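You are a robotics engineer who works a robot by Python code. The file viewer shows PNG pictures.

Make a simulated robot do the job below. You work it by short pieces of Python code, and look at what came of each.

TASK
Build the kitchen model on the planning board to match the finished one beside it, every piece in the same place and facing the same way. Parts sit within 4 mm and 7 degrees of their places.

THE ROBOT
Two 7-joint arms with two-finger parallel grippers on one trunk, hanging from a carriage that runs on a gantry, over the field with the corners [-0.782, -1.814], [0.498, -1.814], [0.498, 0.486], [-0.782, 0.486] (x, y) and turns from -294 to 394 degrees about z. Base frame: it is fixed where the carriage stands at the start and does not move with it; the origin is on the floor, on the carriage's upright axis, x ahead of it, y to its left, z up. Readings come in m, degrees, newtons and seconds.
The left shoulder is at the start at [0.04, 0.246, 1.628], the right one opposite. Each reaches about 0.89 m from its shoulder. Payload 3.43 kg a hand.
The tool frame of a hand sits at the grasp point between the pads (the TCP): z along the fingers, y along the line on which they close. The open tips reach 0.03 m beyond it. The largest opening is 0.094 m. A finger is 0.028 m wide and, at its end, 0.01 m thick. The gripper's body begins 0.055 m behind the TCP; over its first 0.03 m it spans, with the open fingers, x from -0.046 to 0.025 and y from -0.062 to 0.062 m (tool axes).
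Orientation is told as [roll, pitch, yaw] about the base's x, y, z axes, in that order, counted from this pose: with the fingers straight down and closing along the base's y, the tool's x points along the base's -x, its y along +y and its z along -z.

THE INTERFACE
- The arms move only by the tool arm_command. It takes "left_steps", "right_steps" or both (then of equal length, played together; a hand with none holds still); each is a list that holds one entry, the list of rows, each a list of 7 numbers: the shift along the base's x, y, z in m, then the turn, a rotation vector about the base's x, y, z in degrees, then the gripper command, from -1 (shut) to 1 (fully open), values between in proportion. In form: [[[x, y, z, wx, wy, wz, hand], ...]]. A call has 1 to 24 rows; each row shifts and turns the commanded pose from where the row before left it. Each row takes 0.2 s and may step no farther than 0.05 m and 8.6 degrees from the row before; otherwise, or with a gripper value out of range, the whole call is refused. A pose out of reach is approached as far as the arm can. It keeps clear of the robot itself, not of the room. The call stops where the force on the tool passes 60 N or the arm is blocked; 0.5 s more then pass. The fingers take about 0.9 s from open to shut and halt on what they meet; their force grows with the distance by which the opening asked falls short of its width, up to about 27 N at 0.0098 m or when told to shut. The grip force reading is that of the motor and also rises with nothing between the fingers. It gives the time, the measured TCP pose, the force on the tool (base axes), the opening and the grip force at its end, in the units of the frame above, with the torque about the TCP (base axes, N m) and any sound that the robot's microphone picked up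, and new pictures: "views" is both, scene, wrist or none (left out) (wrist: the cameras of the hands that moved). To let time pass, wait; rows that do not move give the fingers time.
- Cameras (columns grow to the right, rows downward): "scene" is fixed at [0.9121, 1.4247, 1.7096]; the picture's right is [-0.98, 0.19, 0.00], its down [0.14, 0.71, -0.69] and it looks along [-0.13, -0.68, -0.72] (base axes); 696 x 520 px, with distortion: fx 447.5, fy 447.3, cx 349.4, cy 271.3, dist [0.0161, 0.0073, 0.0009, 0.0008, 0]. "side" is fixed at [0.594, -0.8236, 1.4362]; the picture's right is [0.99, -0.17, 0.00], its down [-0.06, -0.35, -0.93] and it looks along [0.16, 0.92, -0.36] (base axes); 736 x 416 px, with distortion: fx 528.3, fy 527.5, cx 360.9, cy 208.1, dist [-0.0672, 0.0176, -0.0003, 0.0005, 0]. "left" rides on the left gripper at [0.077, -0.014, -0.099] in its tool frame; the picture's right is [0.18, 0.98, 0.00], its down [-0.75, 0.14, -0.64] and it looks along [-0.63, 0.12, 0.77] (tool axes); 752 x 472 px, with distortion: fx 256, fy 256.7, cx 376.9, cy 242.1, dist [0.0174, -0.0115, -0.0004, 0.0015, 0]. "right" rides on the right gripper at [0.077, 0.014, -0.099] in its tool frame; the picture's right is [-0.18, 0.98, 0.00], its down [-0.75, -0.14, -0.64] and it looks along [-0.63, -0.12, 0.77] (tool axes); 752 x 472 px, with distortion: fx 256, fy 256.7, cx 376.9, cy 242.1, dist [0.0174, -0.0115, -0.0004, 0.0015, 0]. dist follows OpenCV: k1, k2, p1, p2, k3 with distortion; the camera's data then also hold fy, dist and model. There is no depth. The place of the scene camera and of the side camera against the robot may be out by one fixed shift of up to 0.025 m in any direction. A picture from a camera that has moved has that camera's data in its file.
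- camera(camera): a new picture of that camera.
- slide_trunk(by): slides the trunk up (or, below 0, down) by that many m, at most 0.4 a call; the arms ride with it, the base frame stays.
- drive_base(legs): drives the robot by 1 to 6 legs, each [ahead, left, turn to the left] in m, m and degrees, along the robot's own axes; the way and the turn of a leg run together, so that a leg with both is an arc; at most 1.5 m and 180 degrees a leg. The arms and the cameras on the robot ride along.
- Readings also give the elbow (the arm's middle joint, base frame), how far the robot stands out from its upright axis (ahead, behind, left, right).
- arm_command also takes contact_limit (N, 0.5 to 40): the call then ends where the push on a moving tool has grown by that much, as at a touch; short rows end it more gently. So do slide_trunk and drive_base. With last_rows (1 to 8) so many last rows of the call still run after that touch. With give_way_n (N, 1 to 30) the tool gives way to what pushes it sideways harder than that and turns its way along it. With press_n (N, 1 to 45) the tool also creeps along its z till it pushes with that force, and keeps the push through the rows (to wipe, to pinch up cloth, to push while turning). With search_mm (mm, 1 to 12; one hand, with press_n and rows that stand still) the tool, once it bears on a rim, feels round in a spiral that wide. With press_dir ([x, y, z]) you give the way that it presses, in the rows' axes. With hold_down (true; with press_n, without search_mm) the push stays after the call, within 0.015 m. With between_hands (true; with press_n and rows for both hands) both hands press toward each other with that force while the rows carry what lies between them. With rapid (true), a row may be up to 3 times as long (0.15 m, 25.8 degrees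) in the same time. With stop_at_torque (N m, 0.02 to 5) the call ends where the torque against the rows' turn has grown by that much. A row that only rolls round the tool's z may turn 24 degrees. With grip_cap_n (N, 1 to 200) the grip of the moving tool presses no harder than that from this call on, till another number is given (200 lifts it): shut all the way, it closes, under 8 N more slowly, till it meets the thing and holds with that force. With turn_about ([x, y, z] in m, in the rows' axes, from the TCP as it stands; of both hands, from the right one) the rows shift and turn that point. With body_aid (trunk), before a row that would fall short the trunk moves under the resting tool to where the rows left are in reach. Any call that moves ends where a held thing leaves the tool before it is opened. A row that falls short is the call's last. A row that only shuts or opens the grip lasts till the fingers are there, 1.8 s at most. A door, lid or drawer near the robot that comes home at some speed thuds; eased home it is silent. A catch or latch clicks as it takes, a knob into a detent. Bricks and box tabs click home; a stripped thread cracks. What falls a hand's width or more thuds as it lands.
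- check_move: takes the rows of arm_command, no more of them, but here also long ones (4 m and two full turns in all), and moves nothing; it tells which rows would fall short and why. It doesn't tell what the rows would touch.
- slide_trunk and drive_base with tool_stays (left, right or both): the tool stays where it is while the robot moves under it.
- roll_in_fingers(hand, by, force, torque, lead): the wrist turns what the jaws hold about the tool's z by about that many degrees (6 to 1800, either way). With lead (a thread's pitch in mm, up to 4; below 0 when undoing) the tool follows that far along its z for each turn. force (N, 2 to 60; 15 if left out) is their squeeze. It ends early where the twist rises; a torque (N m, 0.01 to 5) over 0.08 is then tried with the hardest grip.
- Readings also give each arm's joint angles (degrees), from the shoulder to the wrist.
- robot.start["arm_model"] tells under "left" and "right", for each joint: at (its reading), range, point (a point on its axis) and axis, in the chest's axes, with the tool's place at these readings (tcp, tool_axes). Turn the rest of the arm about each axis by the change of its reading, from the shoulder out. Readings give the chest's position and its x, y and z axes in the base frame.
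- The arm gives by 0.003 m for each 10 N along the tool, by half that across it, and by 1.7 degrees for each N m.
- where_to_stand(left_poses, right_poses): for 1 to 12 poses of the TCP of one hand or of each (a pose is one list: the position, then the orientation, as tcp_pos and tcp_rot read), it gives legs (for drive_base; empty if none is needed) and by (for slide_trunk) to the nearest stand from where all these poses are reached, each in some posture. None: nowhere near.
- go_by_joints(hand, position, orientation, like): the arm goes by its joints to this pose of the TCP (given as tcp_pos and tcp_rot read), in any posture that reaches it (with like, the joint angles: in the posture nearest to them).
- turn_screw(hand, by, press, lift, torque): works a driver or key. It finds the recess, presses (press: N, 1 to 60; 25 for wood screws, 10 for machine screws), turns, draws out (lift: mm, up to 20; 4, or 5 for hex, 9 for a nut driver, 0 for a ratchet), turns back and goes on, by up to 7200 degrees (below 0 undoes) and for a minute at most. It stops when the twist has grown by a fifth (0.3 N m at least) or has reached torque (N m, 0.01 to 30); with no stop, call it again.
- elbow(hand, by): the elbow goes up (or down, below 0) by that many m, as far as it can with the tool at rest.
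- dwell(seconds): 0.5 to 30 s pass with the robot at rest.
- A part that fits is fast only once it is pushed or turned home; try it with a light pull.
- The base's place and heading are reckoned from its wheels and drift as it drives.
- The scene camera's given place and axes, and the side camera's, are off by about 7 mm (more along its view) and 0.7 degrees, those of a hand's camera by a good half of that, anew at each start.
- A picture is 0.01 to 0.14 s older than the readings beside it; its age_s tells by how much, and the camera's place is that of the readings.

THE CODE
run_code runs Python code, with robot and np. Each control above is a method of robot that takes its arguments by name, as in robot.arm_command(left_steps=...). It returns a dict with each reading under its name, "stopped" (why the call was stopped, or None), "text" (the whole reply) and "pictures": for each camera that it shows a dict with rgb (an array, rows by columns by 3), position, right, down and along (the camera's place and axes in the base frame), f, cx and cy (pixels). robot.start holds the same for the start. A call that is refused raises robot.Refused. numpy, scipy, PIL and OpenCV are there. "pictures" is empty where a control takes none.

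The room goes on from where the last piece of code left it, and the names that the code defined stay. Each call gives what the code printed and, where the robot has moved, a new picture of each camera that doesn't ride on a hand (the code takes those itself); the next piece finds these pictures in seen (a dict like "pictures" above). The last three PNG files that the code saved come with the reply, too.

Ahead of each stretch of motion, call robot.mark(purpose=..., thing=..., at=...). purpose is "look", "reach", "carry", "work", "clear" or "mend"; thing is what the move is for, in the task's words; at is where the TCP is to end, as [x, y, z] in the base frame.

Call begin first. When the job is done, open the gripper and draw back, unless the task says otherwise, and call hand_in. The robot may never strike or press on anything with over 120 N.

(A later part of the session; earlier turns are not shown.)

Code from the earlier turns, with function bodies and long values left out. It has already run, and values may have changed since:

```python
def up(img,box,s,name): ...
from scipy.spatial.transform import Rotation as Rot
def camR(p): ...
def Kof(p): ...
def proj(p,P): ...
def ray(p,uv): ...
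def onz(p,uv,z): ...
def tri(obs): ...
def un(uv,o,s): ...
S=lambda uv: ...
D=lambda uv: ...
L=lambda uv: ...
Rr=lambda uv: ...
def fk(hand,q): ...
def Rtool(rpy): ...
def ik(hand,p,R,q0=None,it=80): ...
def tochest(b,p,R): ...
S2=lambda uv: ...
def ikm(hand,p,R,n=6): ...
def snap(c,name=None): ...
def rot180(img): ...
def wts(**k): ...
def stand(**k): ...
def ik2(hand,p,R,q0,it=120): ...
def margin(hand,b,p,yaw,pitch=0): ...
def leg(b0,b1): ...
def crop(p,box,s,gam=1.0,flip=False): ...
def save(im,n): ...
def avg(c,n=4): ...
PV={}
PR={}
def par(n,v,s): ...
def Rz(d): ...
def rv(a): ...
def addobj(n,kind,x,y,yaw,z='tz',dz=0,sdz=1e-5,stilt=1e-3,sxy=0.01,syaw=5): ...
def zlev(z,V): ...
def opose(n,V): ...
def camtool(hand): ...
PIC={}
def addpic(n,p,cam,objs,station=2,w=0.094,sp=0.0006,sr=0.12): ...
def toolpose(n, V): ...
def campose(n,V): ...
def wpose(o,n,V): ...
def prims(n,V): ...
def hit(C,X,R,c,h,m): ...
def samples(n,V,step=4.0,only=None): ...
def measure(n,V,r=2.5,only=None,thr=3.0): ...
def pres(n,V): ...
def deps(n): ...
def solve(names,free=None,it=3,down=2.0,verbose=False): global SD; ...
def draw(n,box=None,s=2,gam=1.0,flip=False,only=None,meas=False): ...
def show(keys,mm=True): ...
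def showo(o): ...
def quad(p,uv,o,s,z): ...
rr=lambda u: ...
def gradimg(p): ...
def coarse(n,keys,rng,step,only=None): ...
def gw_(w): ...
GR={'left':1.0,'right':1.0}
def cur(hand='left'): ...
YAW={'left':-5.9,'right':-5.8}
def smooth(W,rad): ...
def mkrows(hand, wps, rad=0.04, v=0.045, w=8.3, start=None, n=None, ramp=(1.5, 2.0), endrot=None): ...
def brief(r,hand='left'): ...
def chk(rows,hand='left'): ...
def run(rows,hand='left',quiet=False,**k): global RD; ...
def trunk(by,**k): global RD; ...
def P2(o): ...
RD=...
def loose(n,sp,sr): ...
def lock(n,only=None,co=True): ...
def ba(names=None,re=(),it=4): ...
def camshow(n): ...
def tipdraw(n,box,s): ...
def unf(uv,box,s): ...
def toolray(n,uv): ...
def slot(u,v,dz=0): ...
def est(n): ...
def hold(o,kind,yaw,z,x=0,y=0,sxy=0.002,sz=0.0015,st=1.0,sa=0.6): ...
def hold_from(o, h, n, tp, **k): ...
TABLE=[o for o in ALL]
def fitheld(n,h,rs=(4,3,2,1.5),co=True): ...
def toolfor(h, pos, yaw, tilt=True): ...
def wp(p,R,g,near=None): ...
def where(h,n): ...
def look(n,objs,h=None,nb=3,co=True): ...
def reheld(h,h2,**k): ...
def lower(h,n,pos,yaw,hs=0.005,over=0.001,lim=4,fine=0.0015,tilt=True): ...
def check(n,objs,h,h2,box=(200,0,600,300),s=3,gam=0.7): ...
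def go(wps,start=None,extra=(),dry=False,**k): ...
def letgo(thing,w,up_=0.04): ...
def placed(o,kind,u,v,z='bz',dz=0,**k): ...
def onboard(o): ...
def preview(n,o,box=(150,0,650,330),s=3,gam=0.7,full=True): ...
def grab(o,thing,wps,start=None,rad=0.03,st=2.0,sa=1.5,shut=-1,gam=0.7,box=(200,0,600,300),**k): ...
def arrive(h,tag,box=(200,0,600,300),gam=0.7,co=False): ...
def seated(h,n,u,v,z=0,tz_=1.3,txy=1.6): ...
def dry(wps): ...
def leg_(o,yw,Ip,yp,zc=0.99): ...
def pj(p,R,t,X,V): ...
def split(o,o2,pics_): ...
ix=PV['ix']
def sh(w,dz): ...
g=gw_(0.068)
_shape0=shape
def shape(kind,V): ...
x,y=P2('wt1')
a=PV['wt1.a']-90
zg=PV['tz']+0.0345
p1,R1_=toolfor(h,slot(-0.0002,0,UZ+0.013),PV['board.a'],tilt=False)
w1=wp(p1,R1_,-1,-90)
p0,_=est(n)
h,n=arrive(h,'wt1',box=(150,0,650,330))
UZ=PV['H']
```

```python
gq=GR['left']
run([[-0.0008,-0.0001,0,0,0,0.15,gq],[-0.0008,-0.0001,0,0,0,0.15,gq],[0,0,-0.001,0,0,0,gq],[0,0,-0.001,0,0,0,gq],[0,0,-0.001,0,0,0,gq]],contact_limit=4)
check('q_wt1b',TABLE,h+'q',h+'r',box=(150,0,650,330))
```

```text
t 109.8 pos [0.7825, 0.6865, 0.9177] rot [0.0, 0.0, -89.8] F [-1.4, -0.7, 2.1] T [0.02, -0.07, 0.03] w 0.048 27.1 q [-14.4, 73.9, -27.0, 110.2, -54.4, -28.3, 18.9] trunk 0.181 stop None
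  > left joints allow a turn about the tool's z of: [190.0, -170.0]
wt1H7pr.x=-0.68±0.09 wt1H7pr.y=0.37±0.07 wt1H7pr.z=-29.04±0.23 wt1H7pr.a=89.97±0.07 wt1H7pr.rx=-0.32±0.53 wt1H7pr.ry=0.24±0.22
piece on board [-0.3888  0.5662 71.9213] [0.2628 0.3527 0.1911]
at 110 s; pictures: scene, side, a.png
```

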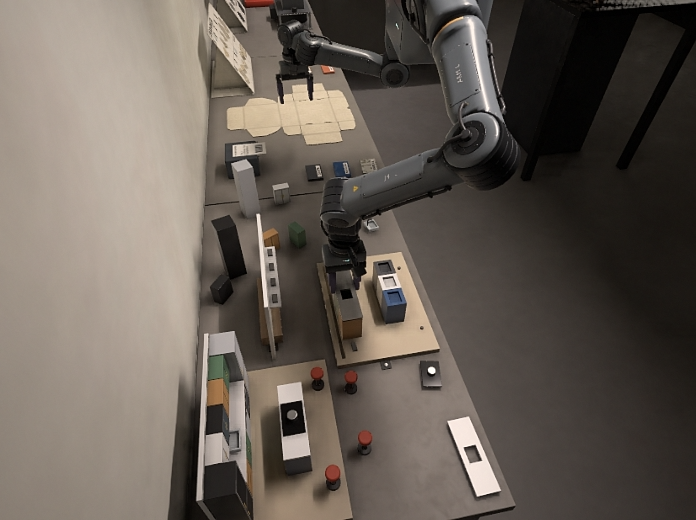

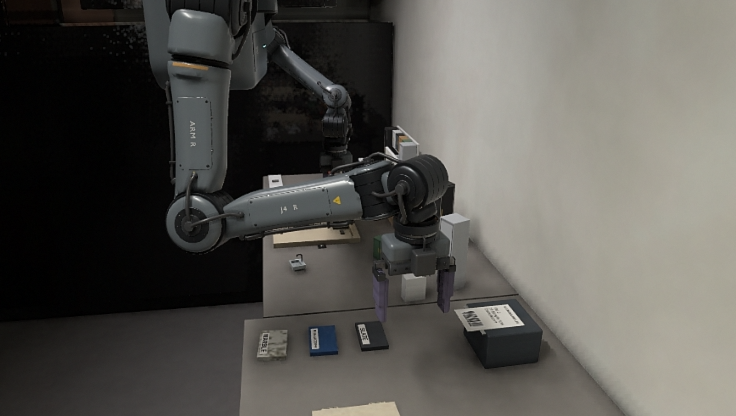

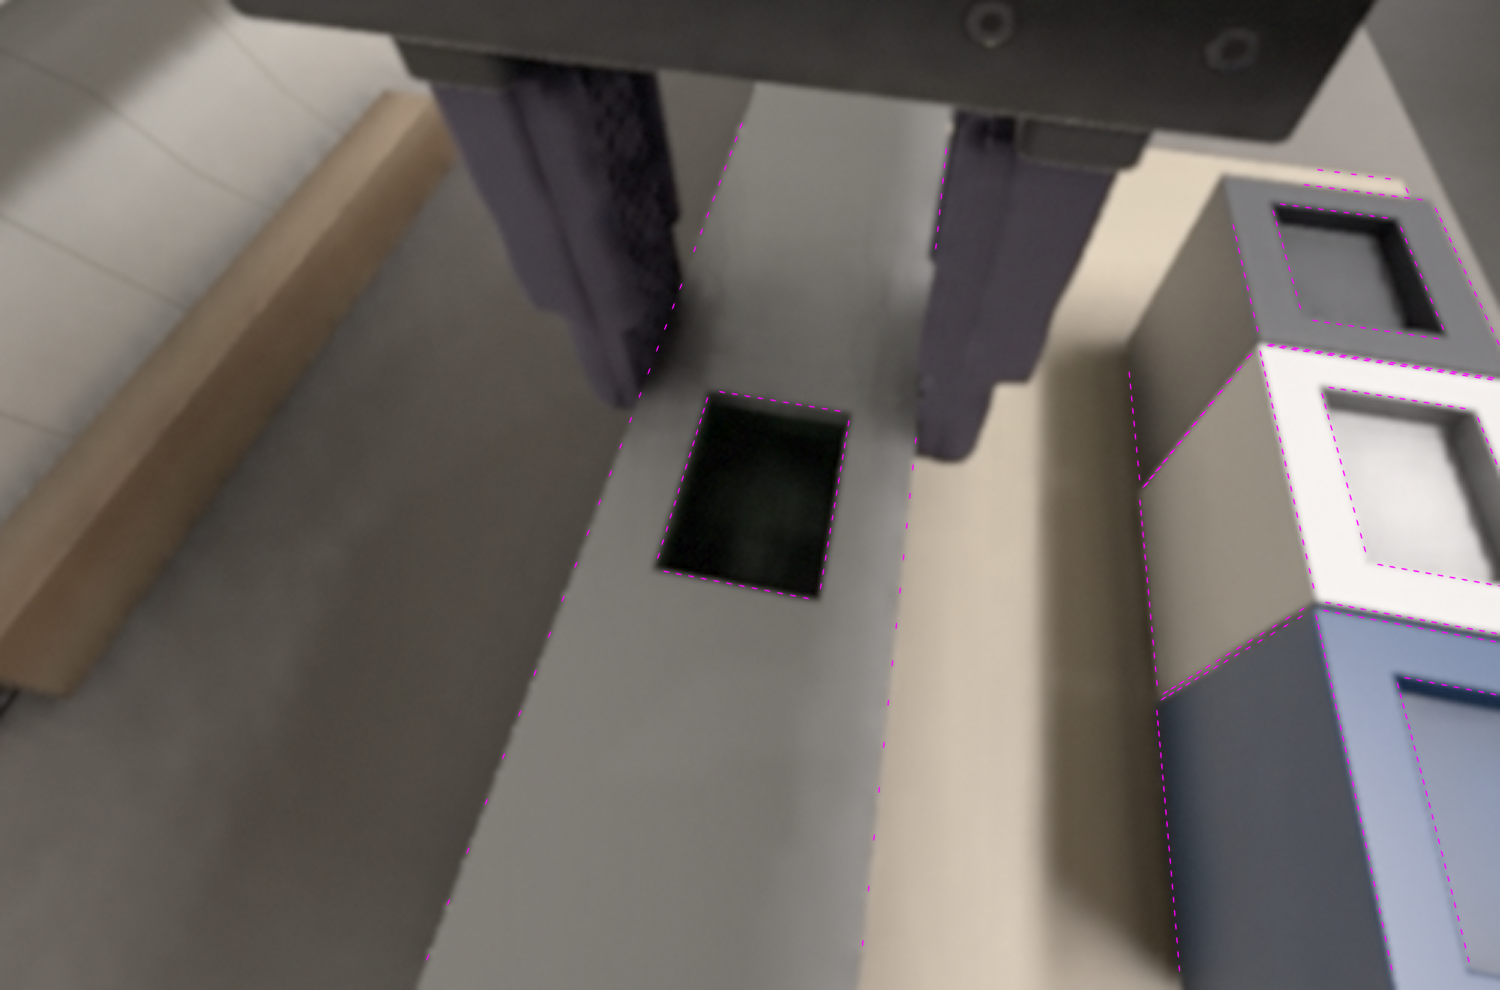

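```python
pq,Rq=est('q_wt1b')
letgo('long worktop',0.066,0.03); placed('wt1P','wt1',-0.0003,0.0005,z='uz',sdz=0.001,stilt=0.3)
x,y=P2('wt2'); a=PV['wt2.a']-90; g=gw_(0.066); zg=PV['tz']+0.0355
robot.mark(purpose='reach',thing='island worktop',at=[x,y,zg])
go([[pq[0]-0.02,pq[1]+0.05,0.957,-90,g],[x,y,0.957,a,g]],start=(pq+[0,0,0.03],Rq),rad=0.04)
trunk(-0.10)
look('a_wt2',TABLE); ba(re=['a_wt2'],it=3); showo('wt2'); camshow('a_wt2'); save(draw('a_wt2',(150,0,752,330),2,flip=True,gam=0.8),'c.png')
x,y=P2('wt2'); a=PV['wt2.a']-90; zg=PV['tz']+PV['wt2.z']+0.0303
h,n=grab('wt2','island worktop',[[x,y,zg+0.008,a,g],[x,y,zg,a,g]],start=est('a_wt2'),v=0.015,st=1.0,box=(150,0,650,330))
assert 0.044<RD['left_grip_width']<0.052
```

```text
t 114.3 pos [0.6004, 1.1039, 0.9566] rot [-0.1, 0.1, -88.9] F [0.2, 0.0, 0.9] T [0.0, -0.01, -0.01] w 0.0661 0.1 q [-30.0, 89.4, -64.7, 52.1, 6.0, 37.1, 10.3] trunk 0.181 stop None
  > left joints allow a turn about the tool's z of: [180.0, -160.0]
t 116.0 pos [0.5993, 1.1042, 0.8573] rot [-0.1, 0.2, -88.9] F [-0.5, 0.3, 0.0] T [0.01, 0.01, -0.02] w 0.0661 0.1 q [-32.1, 89.6, -62.9, 52.4, 6.2, 36.9, 10.5] trunk 0.281 stop None
wt2.x=599.74±0.32 wt2.y=1104.43±0.33 wt2.z=4.50±0.28 wt2.a=1.52±0.06
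a_wt2.tx=0.48±0.29 a_wt2.rx=0.12±0.09 a_wt2.ty=1.12±0.34 a_wt2.ry=-0.00±0.07 a_wt2.tz=-0.29±0.27 a_wt2.rz=-0.02±0.06
t 118.7 pos [0.6016, 1.103, 0.8345] rot [-0.1, -0.1, -88.5] F [0.4, 0.3, -0.3] T [-0.03, -0.01, 0.01] w 0.0479 26.3 q [-27.1, 84.9, -60.9, 47.4, -2.5, 38.1, 3.4] trunk 0.281 stop None
  > left joints allow a turn about the tool's z of: [180.0, -230.0]
wt2H8.x=0.13±0.03 wt2H8.y=0.30±0.04 wt2H8.z=-29.50±0.10 wt2H8.a=89.89±0.04 wt2H8.rx=-0.03±0.40 wt2H8.ry=0.11±0.15
at 119 s; pictures: scene, side, c.png, b.png
```

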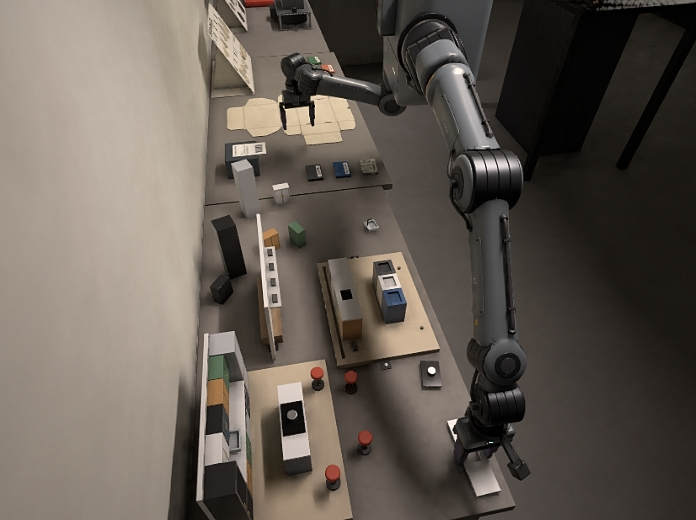

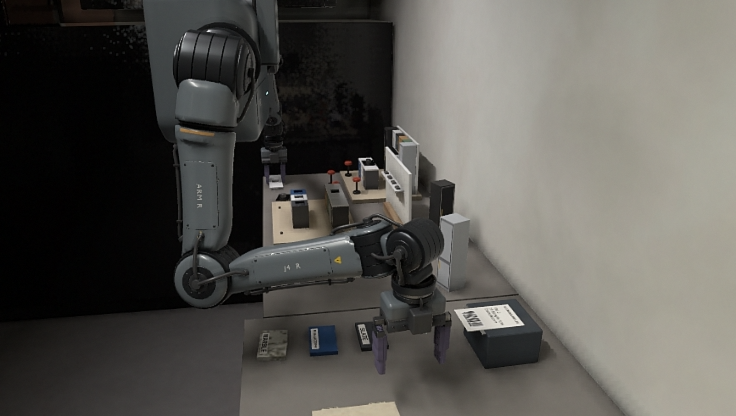

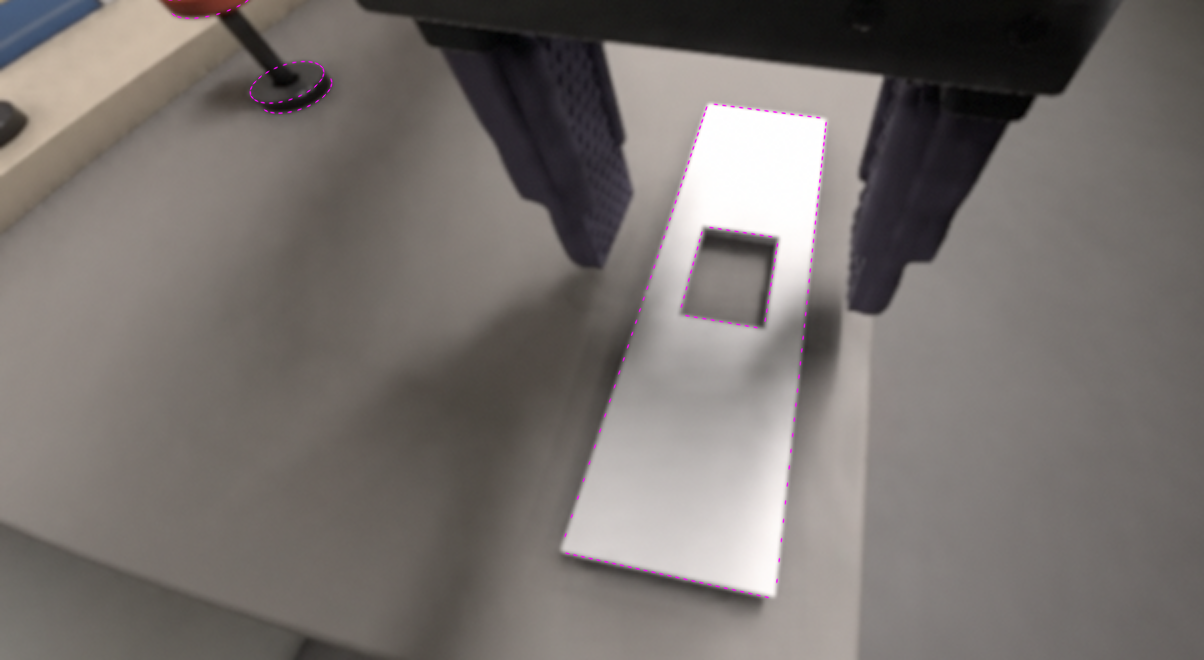

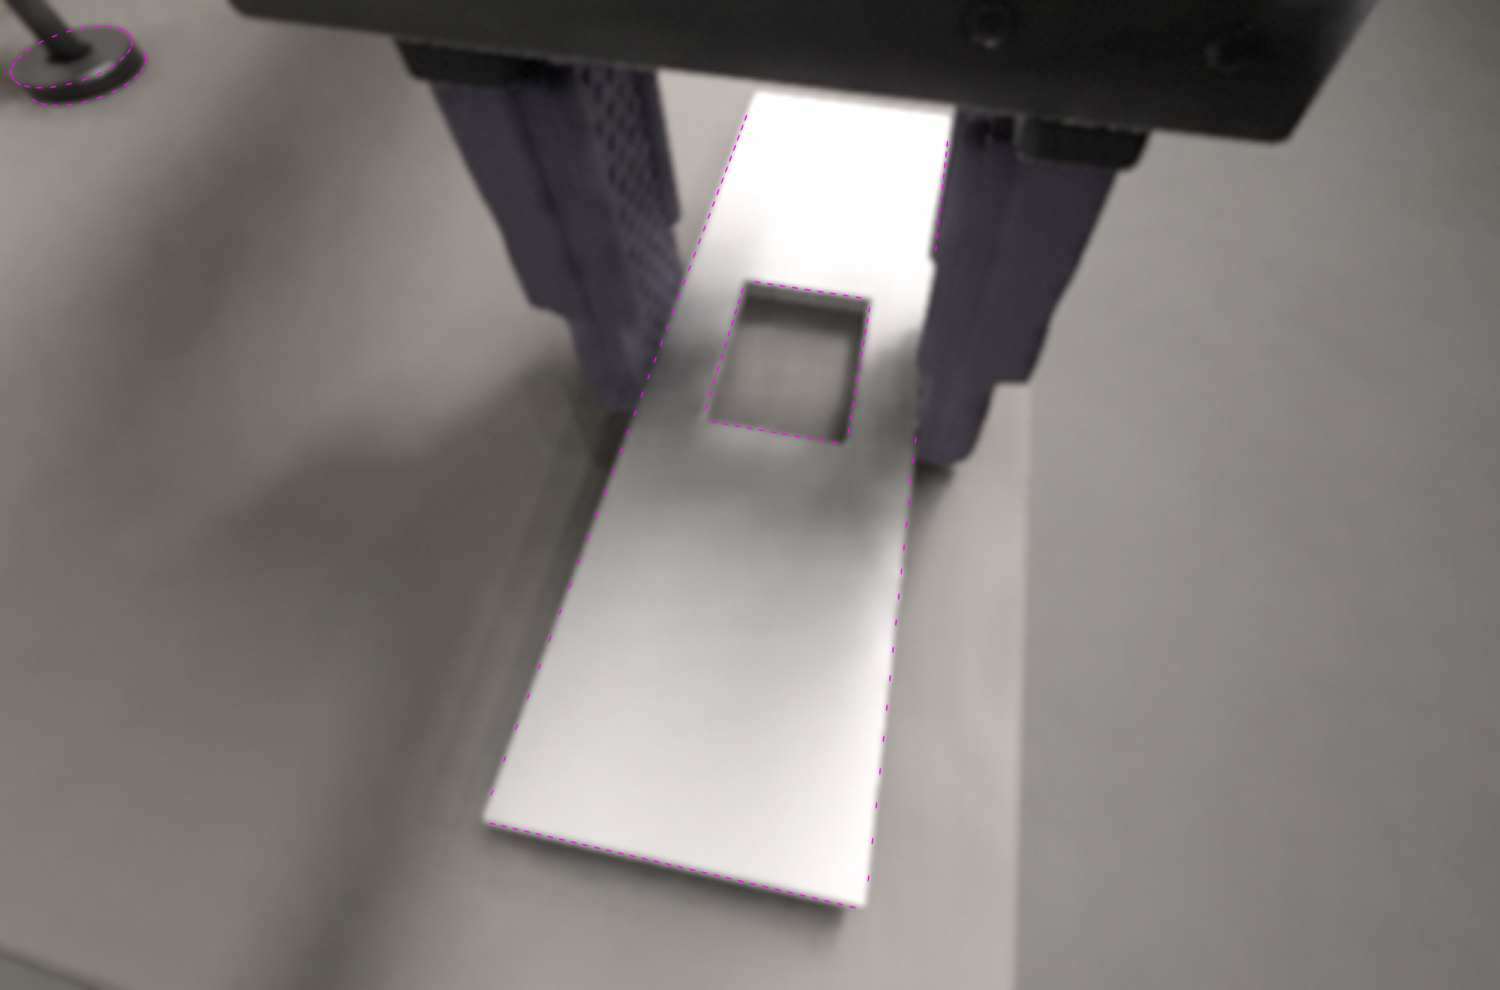

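```python
p0,Rq=est(n)
p1,R1_=toolfor(h,slot(ix,0.0003,UZ+0.013),PV['board.a'],tilt=False); w1=wp(p1,R1_,-1,-90)
robot.mark(purpose='carry',thing='island worktop',at=list(p1-[0,0,0.013]))
trunk(0.115)
go([[p1[0],p1[1]+0.01,p0[2]+0.112]+w1[3:],w1],rad=0.02,start=(p0+[0,0,0.115],Rq),v=0.042)
h,n=arrive(h,'wt2',box=(150,0,650,330))
```

```text
t 120.7 pos [0.6007, 1.1036, 0.9486] rot [-0.1, 0.0, -88.5] F [0.0, 0.2, -1.4] T [0.0, 0.01, 0.0] w 0.0479 26.9 q [-27.5, 84.9, -60.5, 47.4, -2.5, 38.0, 3.3] trunk 0.166 stop None
t 123.5 pos [0.6694, 0.6849, 0.9304] rot [-0.1, -0.1, -89.4] F [0.9, 0.1, -0.2] T [0.01, -0.01, 0.0] w 0.0479 26.9 q [-22.6, 88.6, -46.5, 121.6, -24.5, -30.5, 18.5] trunk 0.166 stop None
  > left joints allow a turn about the tool's z of: [190.0, -150.0]
wt2H8p.x=-0.00±0.03 wt2H8p.y=0.26±0.04 wt2H8p.z=-29.52±0.09 wt2H8p.a=89.95±0.04 wt2H8p.rx=-1.01±0.39 wt2H8p.ry=0.42±0.16
piece on board [-114.1138   -0.9062   85.31  ] [0.5663 1.1172 0.3981]
at 124 s; pictures: scene, side, a.png
```

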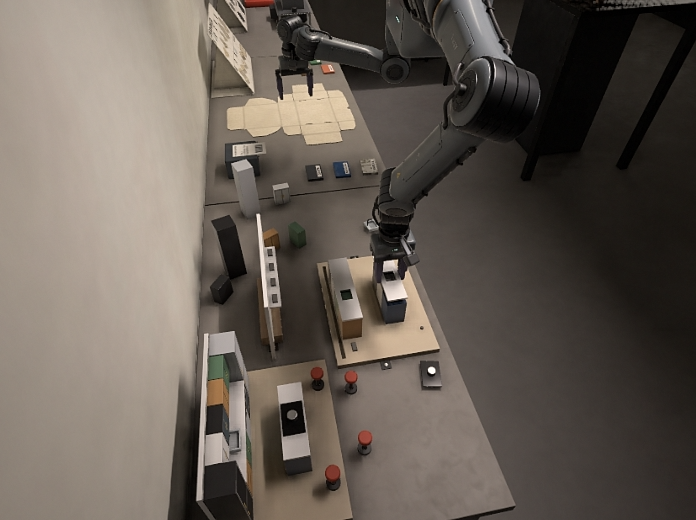

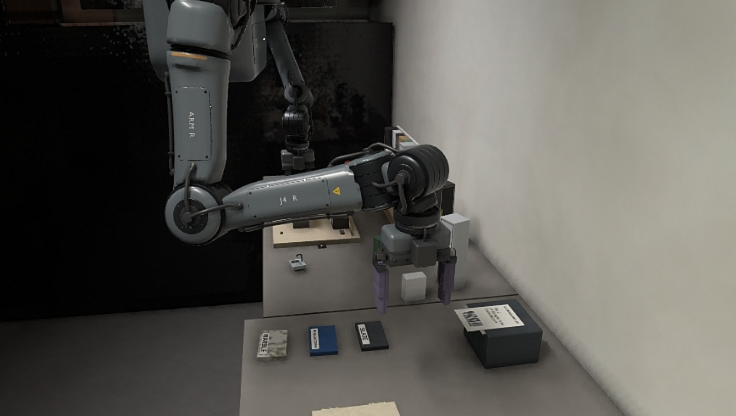

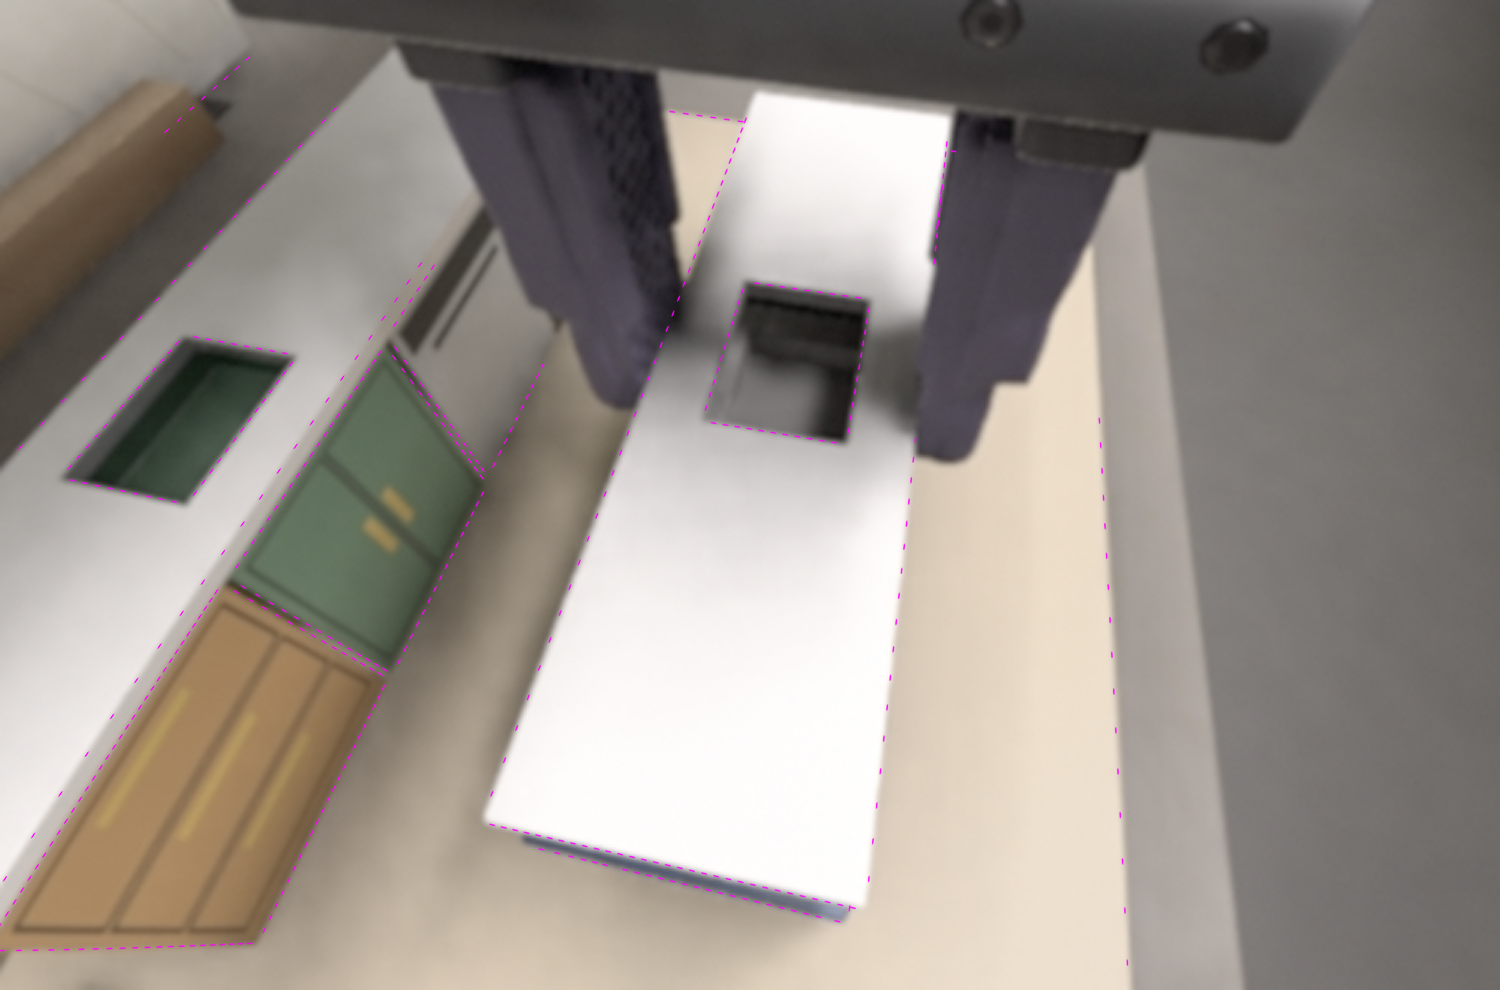

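```python
def lower(h,n,pos,yaw,hs=0.005,over=0.001,lim=4,fine=0.0015,tilt=True,aim=None,gain=0.75):
    p0,R0_=est(n)
    if aim is not None:
        p0=p0+(1-gain)*(aim[0]-p0)*[1,1,0]; R0_=Rot.from_rotvec((1-gain)*(aim[1]*R0_.inv()).as_rotvec())*R0_
    p1,R1_=toolfor(h,np.array(pos)+[0,0,hs],yaw,tilt)
    d=p1-p0; w=(R1_*R0_.inv()).as_rotvec(degrees=True); m=max(2,int(np.ceil(np.linalg.norm(d)/0.005)),int(np.ceil(np.linalg.norm(w)/3)))
    f=np.diff(np.minimum(1,np.linspace(0,1,m+1)*m/max(m-1,1)))
    rows=[[d[0]*f[i],d[1]*f[i],d[2]/m,*(w*f[i]),GR['left']] for i in range(m)]
    k=int(np.ceil((hs+over)/fine)); rows+=[[0,0,-(hs+over)/k,0,0,0,GR['left']]]*k
    print('correction',d*1000,w,'seat z',round(p1[2]-hs,4),'rows',len(rows))
    return run([[float(x) for x in r] for r in rows],contact_limit=lim)
ba(it=2); onboard('wt1P'); print(where(h,n))
lower(h,n,slot(ix,0.0004,UZ),PV['board.a'],hs=0.007,tilt=False,aim=(p1,R1_))
check('q_wt2',TABLE,h,h+'q',box=(150,0,650,330))
```

```text
wt1P [ 0.42  0.41 70.48] [ 0.04 -0.05  0.18]
(array([-114.0272,   -0.7488,   85.0394]), array([0.5096, 0.9914, 0.377 ]))
correction [-1.0569  0.8309 -6.658 ] [ 0.0469 -0.1505 -0.3998] seat z 0.9176 rows 8
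t 125.8 pos [0.667, 0.6867, 0.9168] rot [0.0, -0.1, -89.9] F [0.5, 0.3, -1.2] T [-0.02, -0.03, -0.01] w 0.0479 27.1 q [-22.6, 86.4, -46.7, 119.3, -24.1, -30.4, 16.1] trunk 0.166 stop stopped in row 8 (left hand): the force on the tool changed by as much as was asked; the commanded pose now lies on the row's line, as far along as the tool got
  > left joints allow a turn about the tool's z of: [180.0, -150.0]
  > stopped in row 8 (left hand): the force on the tool changed by as much as was asked; the commanded pose now lies on the row's line, as far along as the tool got
wt2H8pq.x=0.08±0.03 wt2H8pq.y=0.30±0.04 wt2H8pq.z=-29.63±0.10 wt2H8pq.a=89.97±0.04 wt2H8pq.rx=-0.77±0.39 wt2H8pq.ry=0.44±0.16
piece on board [-114.9722    0.4194   71.786 ] [-0.0254  0.8979  0.3378]
at 126 s; pictures: scene, side, a.png
```

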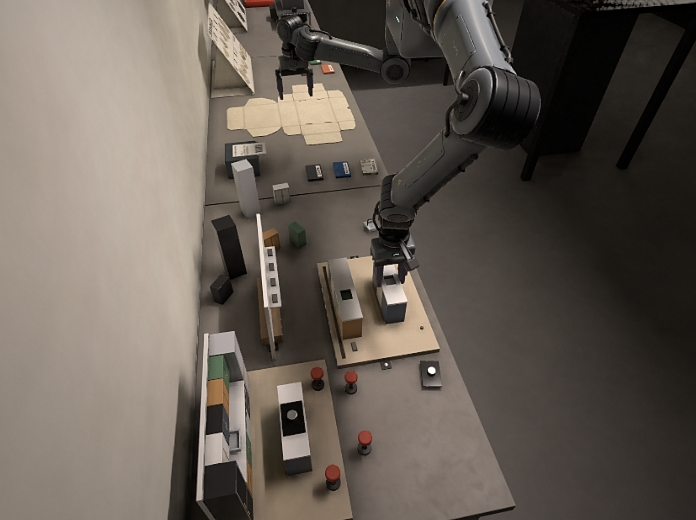

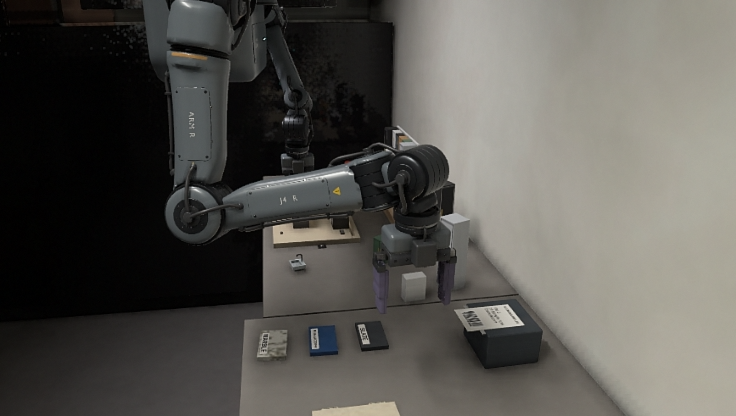

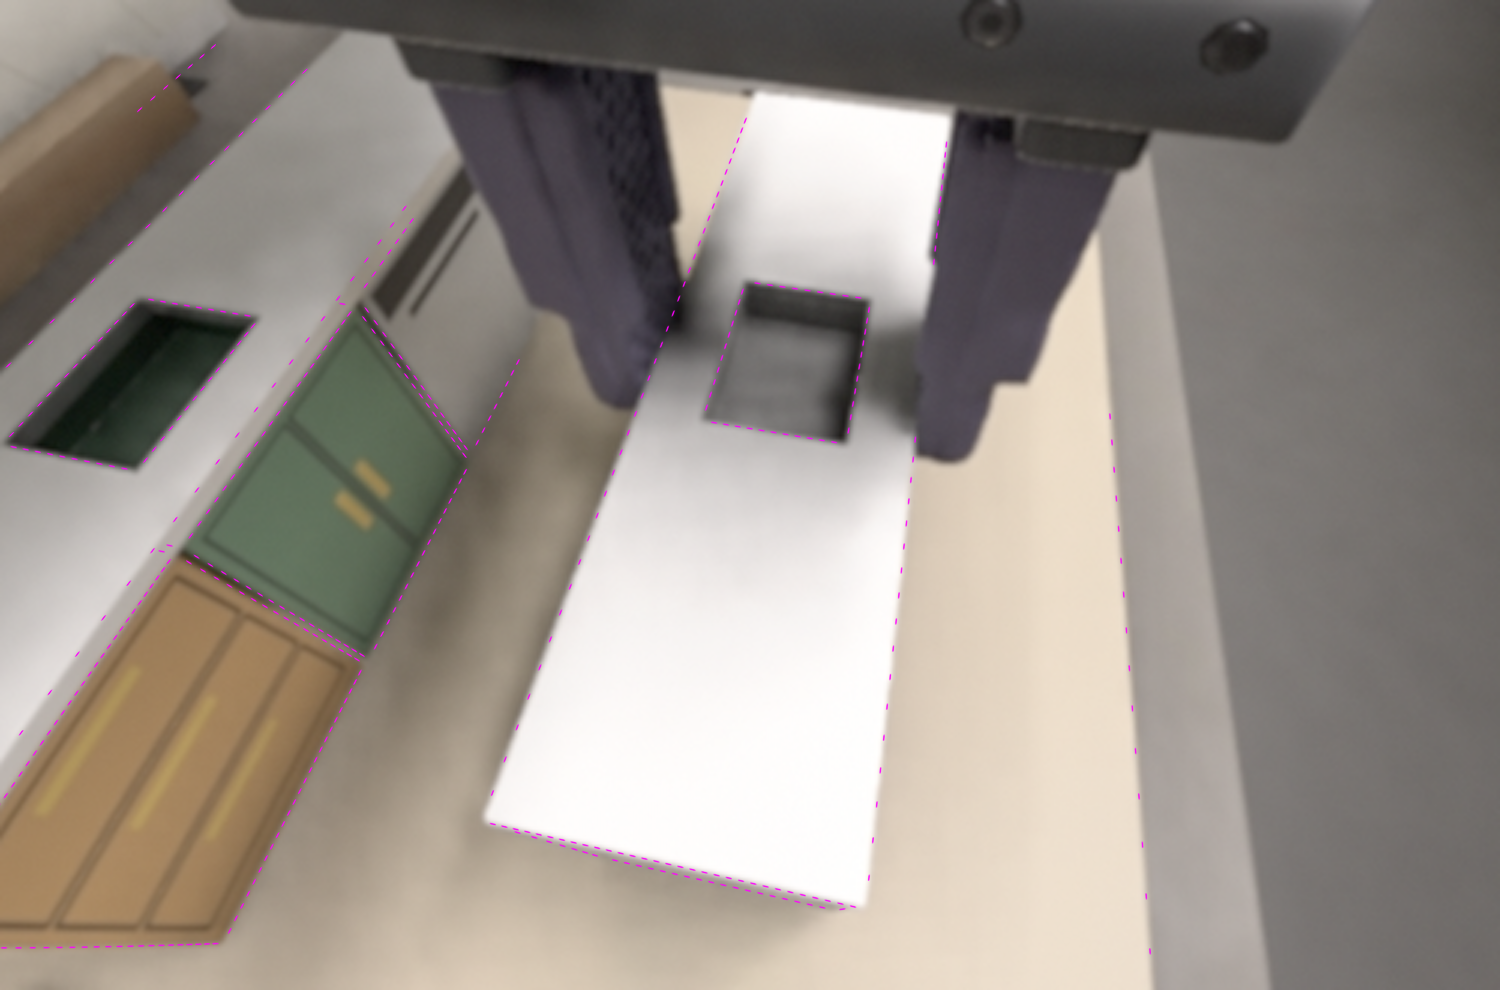

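```python
seated(h+'q','q_wt2',ix,0,UZ)
pq,Rq=est('q_wt2')
letgo('island worktop',0.062,0.03); placed('wt2P','wt2',ix+0.0002,0.0004,z='uz',sdz=0.001,stilt=0.3)
x,y=P2('hob'); a=PV['hob.a']-90; g=gw_(0.042); zg=PV['tz']+0.043
robot.mark(purpose='reach',thing='hob',at=[x,y,zg])
go([[pq[0]-0.015,pq[1]+0.09,0.95,-94,gw_(0.055)],[x,y,0.91,a,g],[x,y,zg+0.025,a,g]],start=(pq+[0,0,0.03],Rq),rad=0.04)
look('a_hob',TABLE); ba(re=['a_hob'],it=3); showo('hob'); show(['od','ow','opx','opy','oph','opr']); save(draw('a_hob',(250,60,550,300),4,flip=True,gam=0.7),'c.png')
```

```text
t 130.1 pos [0.6221, 0.9126, 0.8679] rot [0.3, 0.3, -101.6] F [-0.9, 0.5, 0.6] T [-0.03, -0.01, 0.02] w 0.0419 0.1 q [-27.8, 86.8, -56.2, 83.2, -5.6, 3.9, -7.9] trunk 0.166 stop None
  > left joints allow a turn about the tool's z of: [160.0, -180.0]
hob.x=623.66±0.24 hob.y=913.40±0.27 hob.z=8.39±0.35 hob.a=-11.62±0.14
od=42.05±0.13 ow=65.49±0.17 opx=0.22±0.11 opy=-0.31±0.19 oph=12.51±0.29 opr=9.48±0.07
at 130 s; pictures: scene, side, c.png
```

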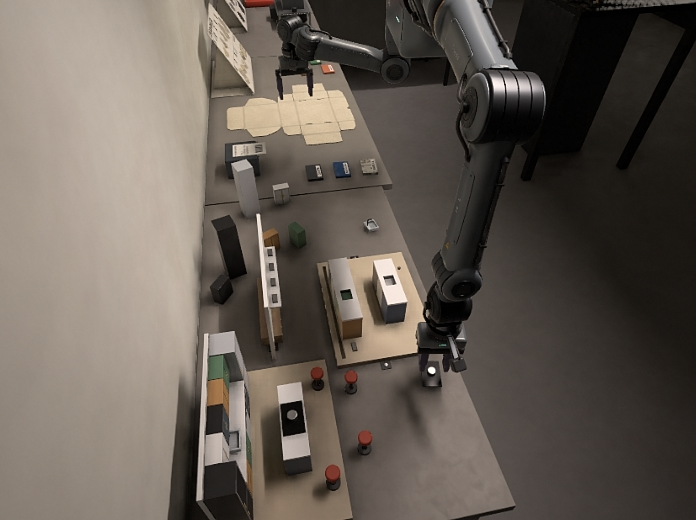

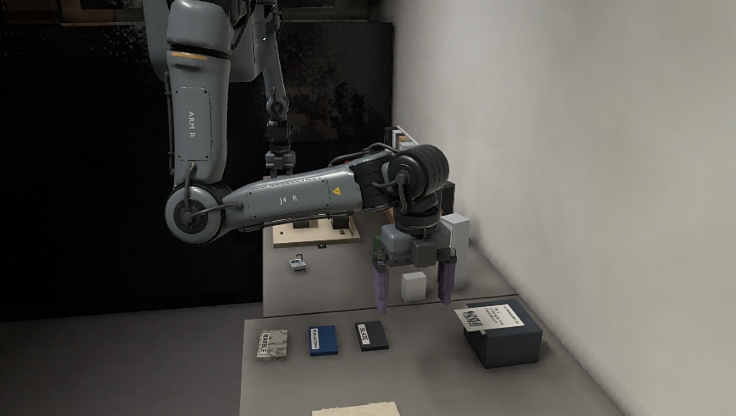

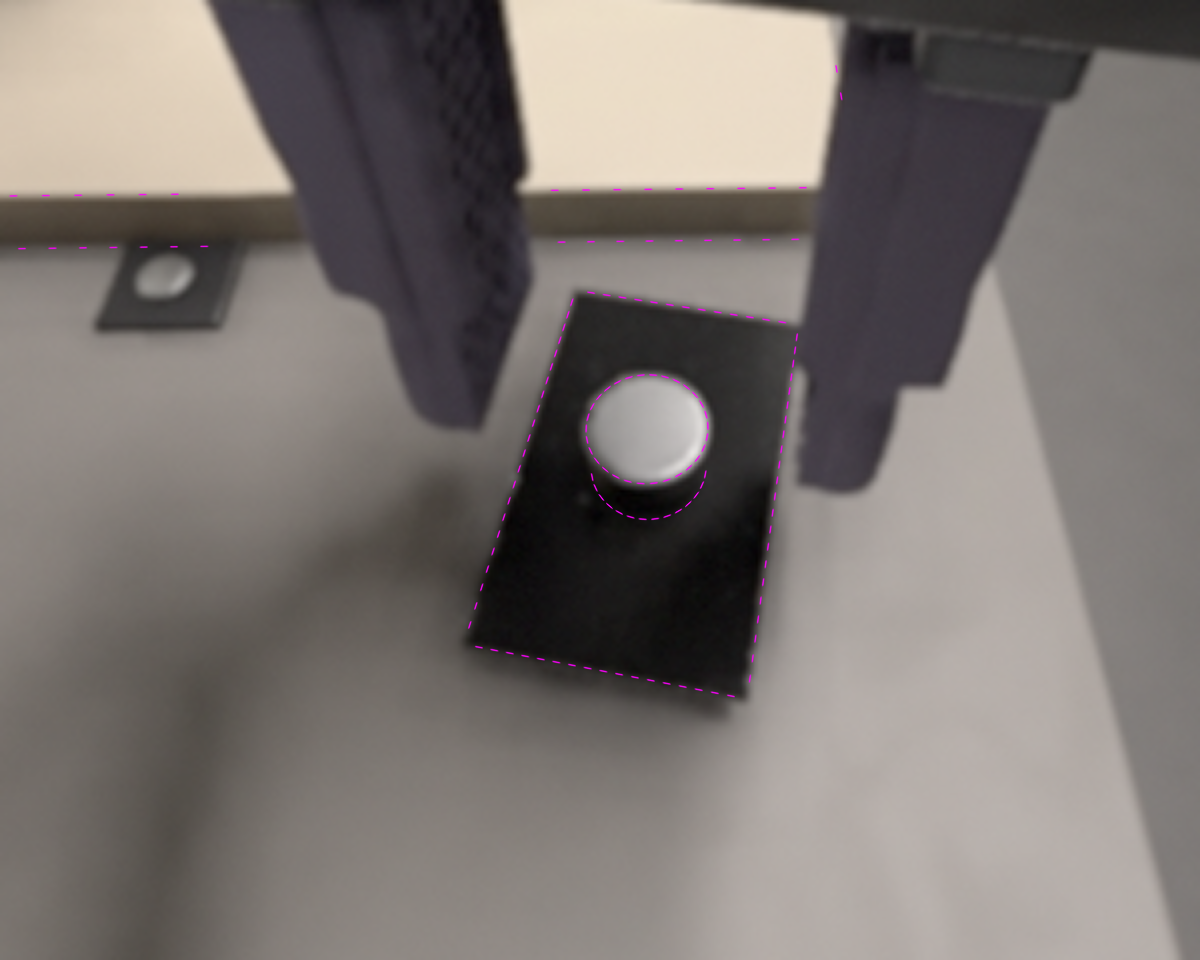

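```python
x,y=P2('hob'); a=PV['hob.a']-90; zg=PV['tz']+0.0432; g=gw_(0.034)
h,n=grab('hob','hob',[[x,y,zg+0.012,a,g],[x,y,zg,a,g]],start=est('a_hob'),v=0.015,st=1.0,sa=3,box=(250,60,550,300))
assert 0.015<RD['left_grip_width']<0.023
WZ=PV['H']+PV['tt']; p0,Rq=est(n)
p1,R1_=toolfor(h,slot(ix+0.0002,0.0004,WZ+0.016),PV['board.a'],tilt=False); w1=wp(p1,R1_,-1,-90)
robot.mark(purpose='carry',thing='hob',at=list(p1-[0,0,0.016]))
go([[p0[0],p0[1]-0.005,0.96,YAW['left']+1,-1],[p1[0],p1[1]+0.005,0.96]+w1[3:],w1],rad=[0.05,0.015],start=est(n),v=0.04)
h,n=arrive(h,'hob',box=(150,0,650,330))
```

```text
t 132.1 pos [0.6256, 0.9127, 0.8442] rot [0.2, 0.2, -101.6] F [0.5, -0.1, 0.8] T [-0.01, 0.04, 0.0] w 0.0176 27.5 q [-25.4, 82.0, -55.2, 78.2, -8.9, 4.4, -11.0] trunk 0.166 stop None
  > left joints allow a turn about the tool's z of: [160.0, -360.0]
hobH9.x=-0.09±0.17 hobH9.y=-0.02±0.17 hobH9.z=-35.50±0.28 hobH9.a=89.37±0.39 hobH9.rx=0.91±0.68 hobH9.ry=0.54±0.26
t 134.7 pos [0.6677, 0.6872, 0.9466] rot [-0.1, 0.2, -89.7] F [0.0, 0.4, -0.6] T [0.0, 0.0, 0.02] w 0.0176 26.5 q [-22.5, 91.9, -47.1, 124.4, -24.0, -30.5, 20.2] trunk 0.166 stop None
  > left joints allow a turn about the tool's z of: [190.0, -150.0]
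hobH9p.x=-0.29±0.15 hobH9p.y=0.19±0.15 hobH9p.z=-35.10±0.28 hobH9p.a=89.83±0.35 hobH9p.rx=0.33±0.69 hobH9p.ry=0.69±0.25
piece on board [-115.4495    0.5339   95.5186] [ 0.0846 -0.2824  0.9602]
at 135 s; pictures: scene, side, b.png, a.png
```

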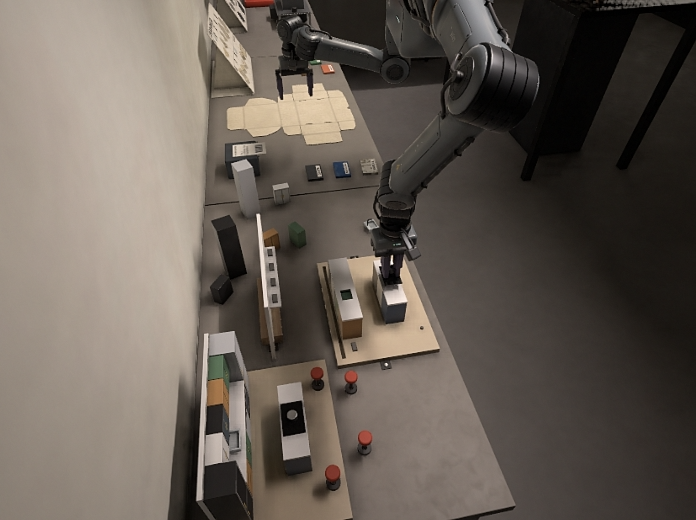

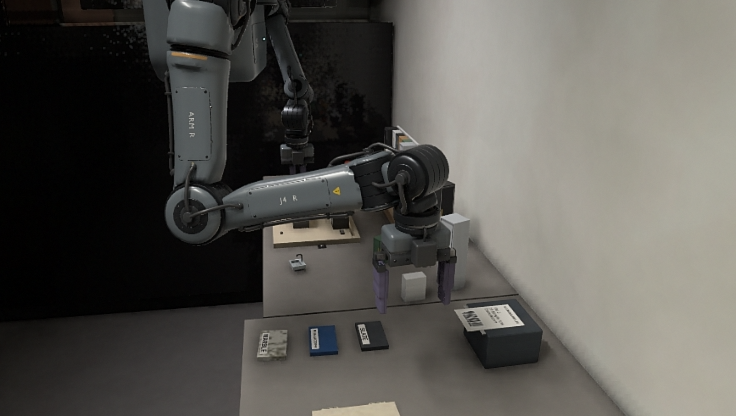

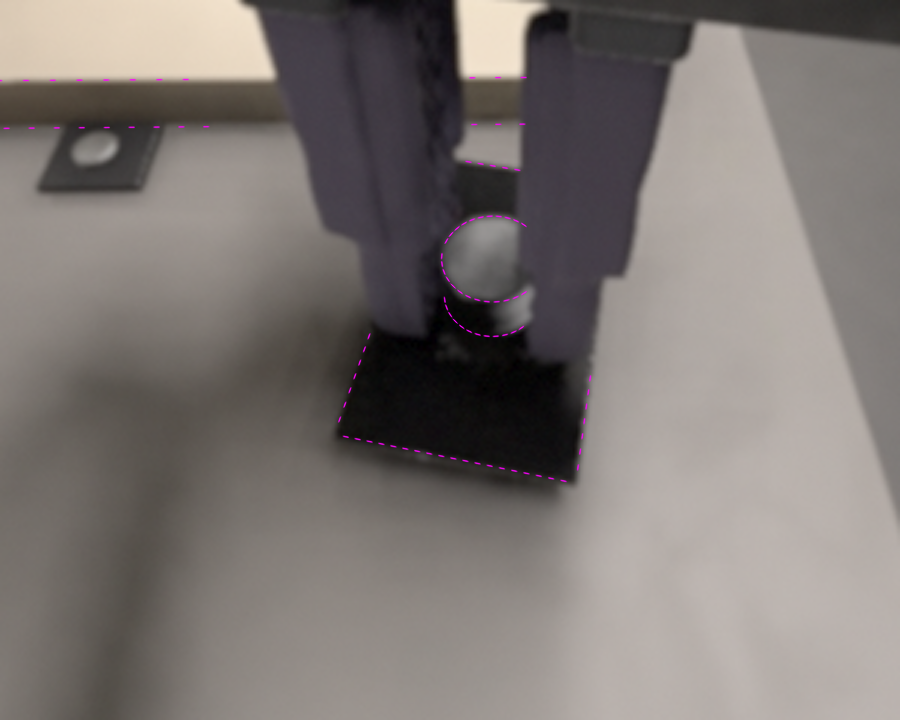

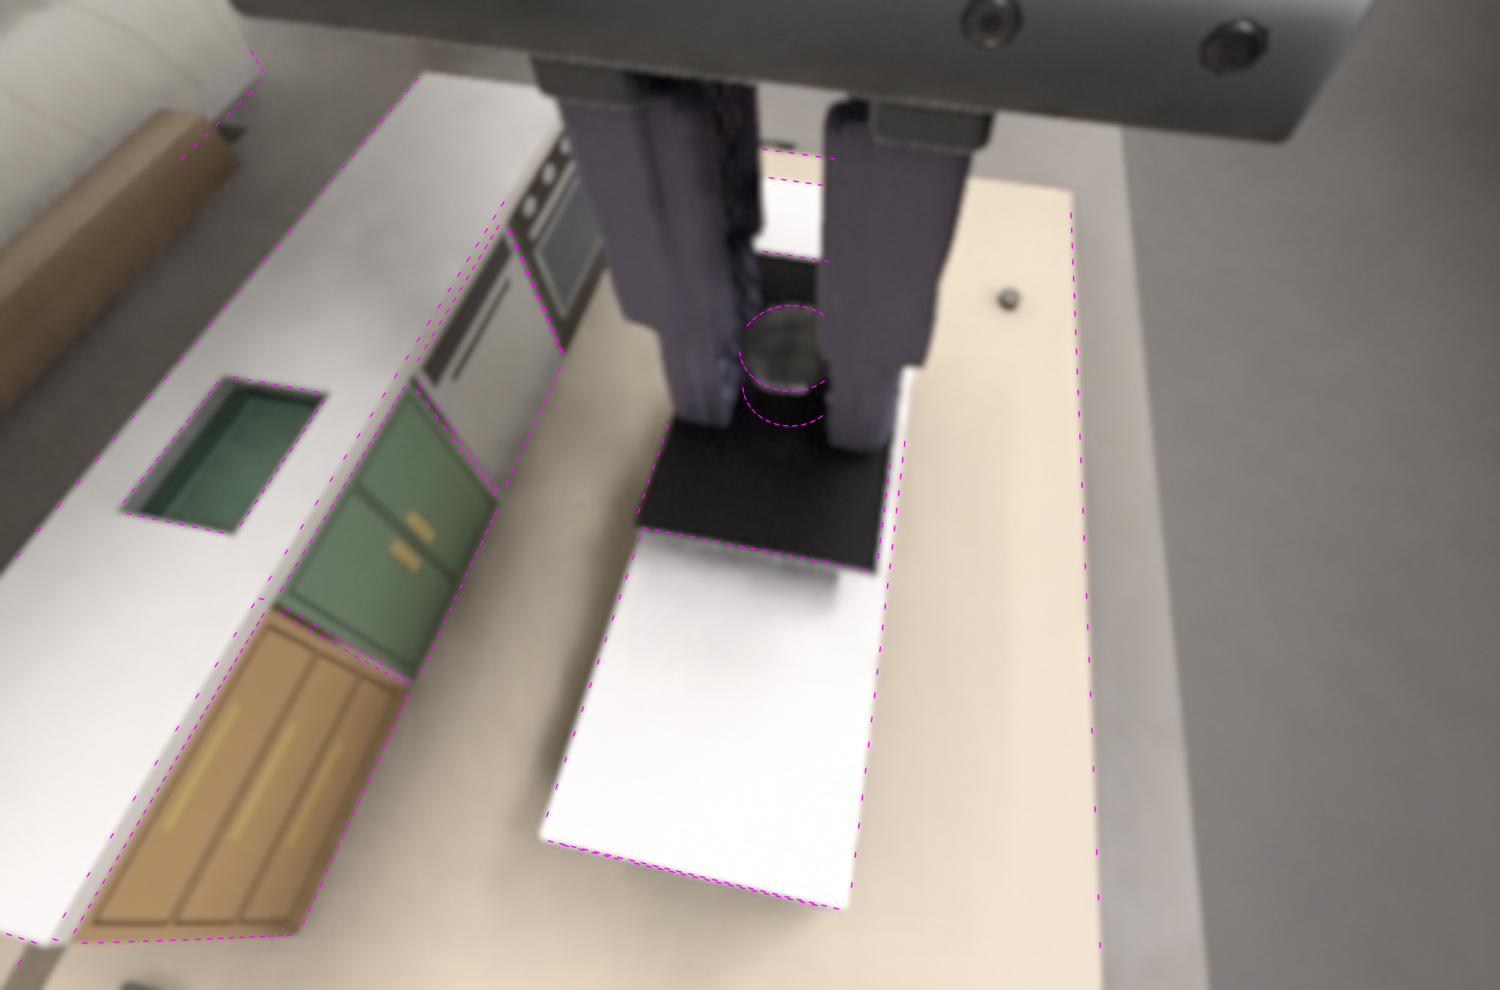

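```python
ba(it=2); onboard('wt2P'); print(where(h,n))
R_,t_=opose('wt2P',PV)
lower(h,n,t_+[0,0,PV['tt']],PV['wt2P.a'],hs=0.010,over=0.002,fine=0.002,tilt=False,aim=(p1,R1_))
check('q_hob',TABLE,h,h+'q',box=(150,0,650,330))
```

```text
wt2P [-114.82    0.36   71.36] [0.01 0.   0.16]
(array([-115.3274,    0.4763,   95.4779]), array([ 0.1165, -0.2177,  0.8699]))
correction [ 0.2756 -0.0142 -8.2218] [-0.2038 -0.1803 -0.2118] seat z 0.929 rows 8
t 136.9 pos [0.6684, 0.6867, 0.929] rot [-0.1, 0.2, -89.8] F [-0.5, 0.7, 0.0] T [-0.01, -0.02, 0.01] w 0.0176 27.1 q [-22.2, 88.5, -46.9, 121.5, -24.6, -30.7, 18.1] trunk 0.166 stop stopped in row 8 (left hand): the force on the tool changed by as much as was asked; the commanded pose now lies on the row's line, as far along as the tool got
  > left joints allow a turn about the tool's z of: [190.0, -150.0]
  > stopped in row 8 (left hand): the force on the tool changed by as much as was asked; the commanded pose now lies on the row's line, as far along as the tool got
hobH9pq.x=-0.86±0.13 hobH9pq.y=0.11±0.13 hobH9pq.z=-34.76±0.24 hobH9pq.a=89.76±0.29 hobH9pq.rx=0.11±0.63 hobH9pq.ry=-0.17±0.22
piece on board [-114.4583    1.3103   78.6265] [-0.0455  0.0087  0.0777]
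at 137 s; pictures: scene, side, a.png
```

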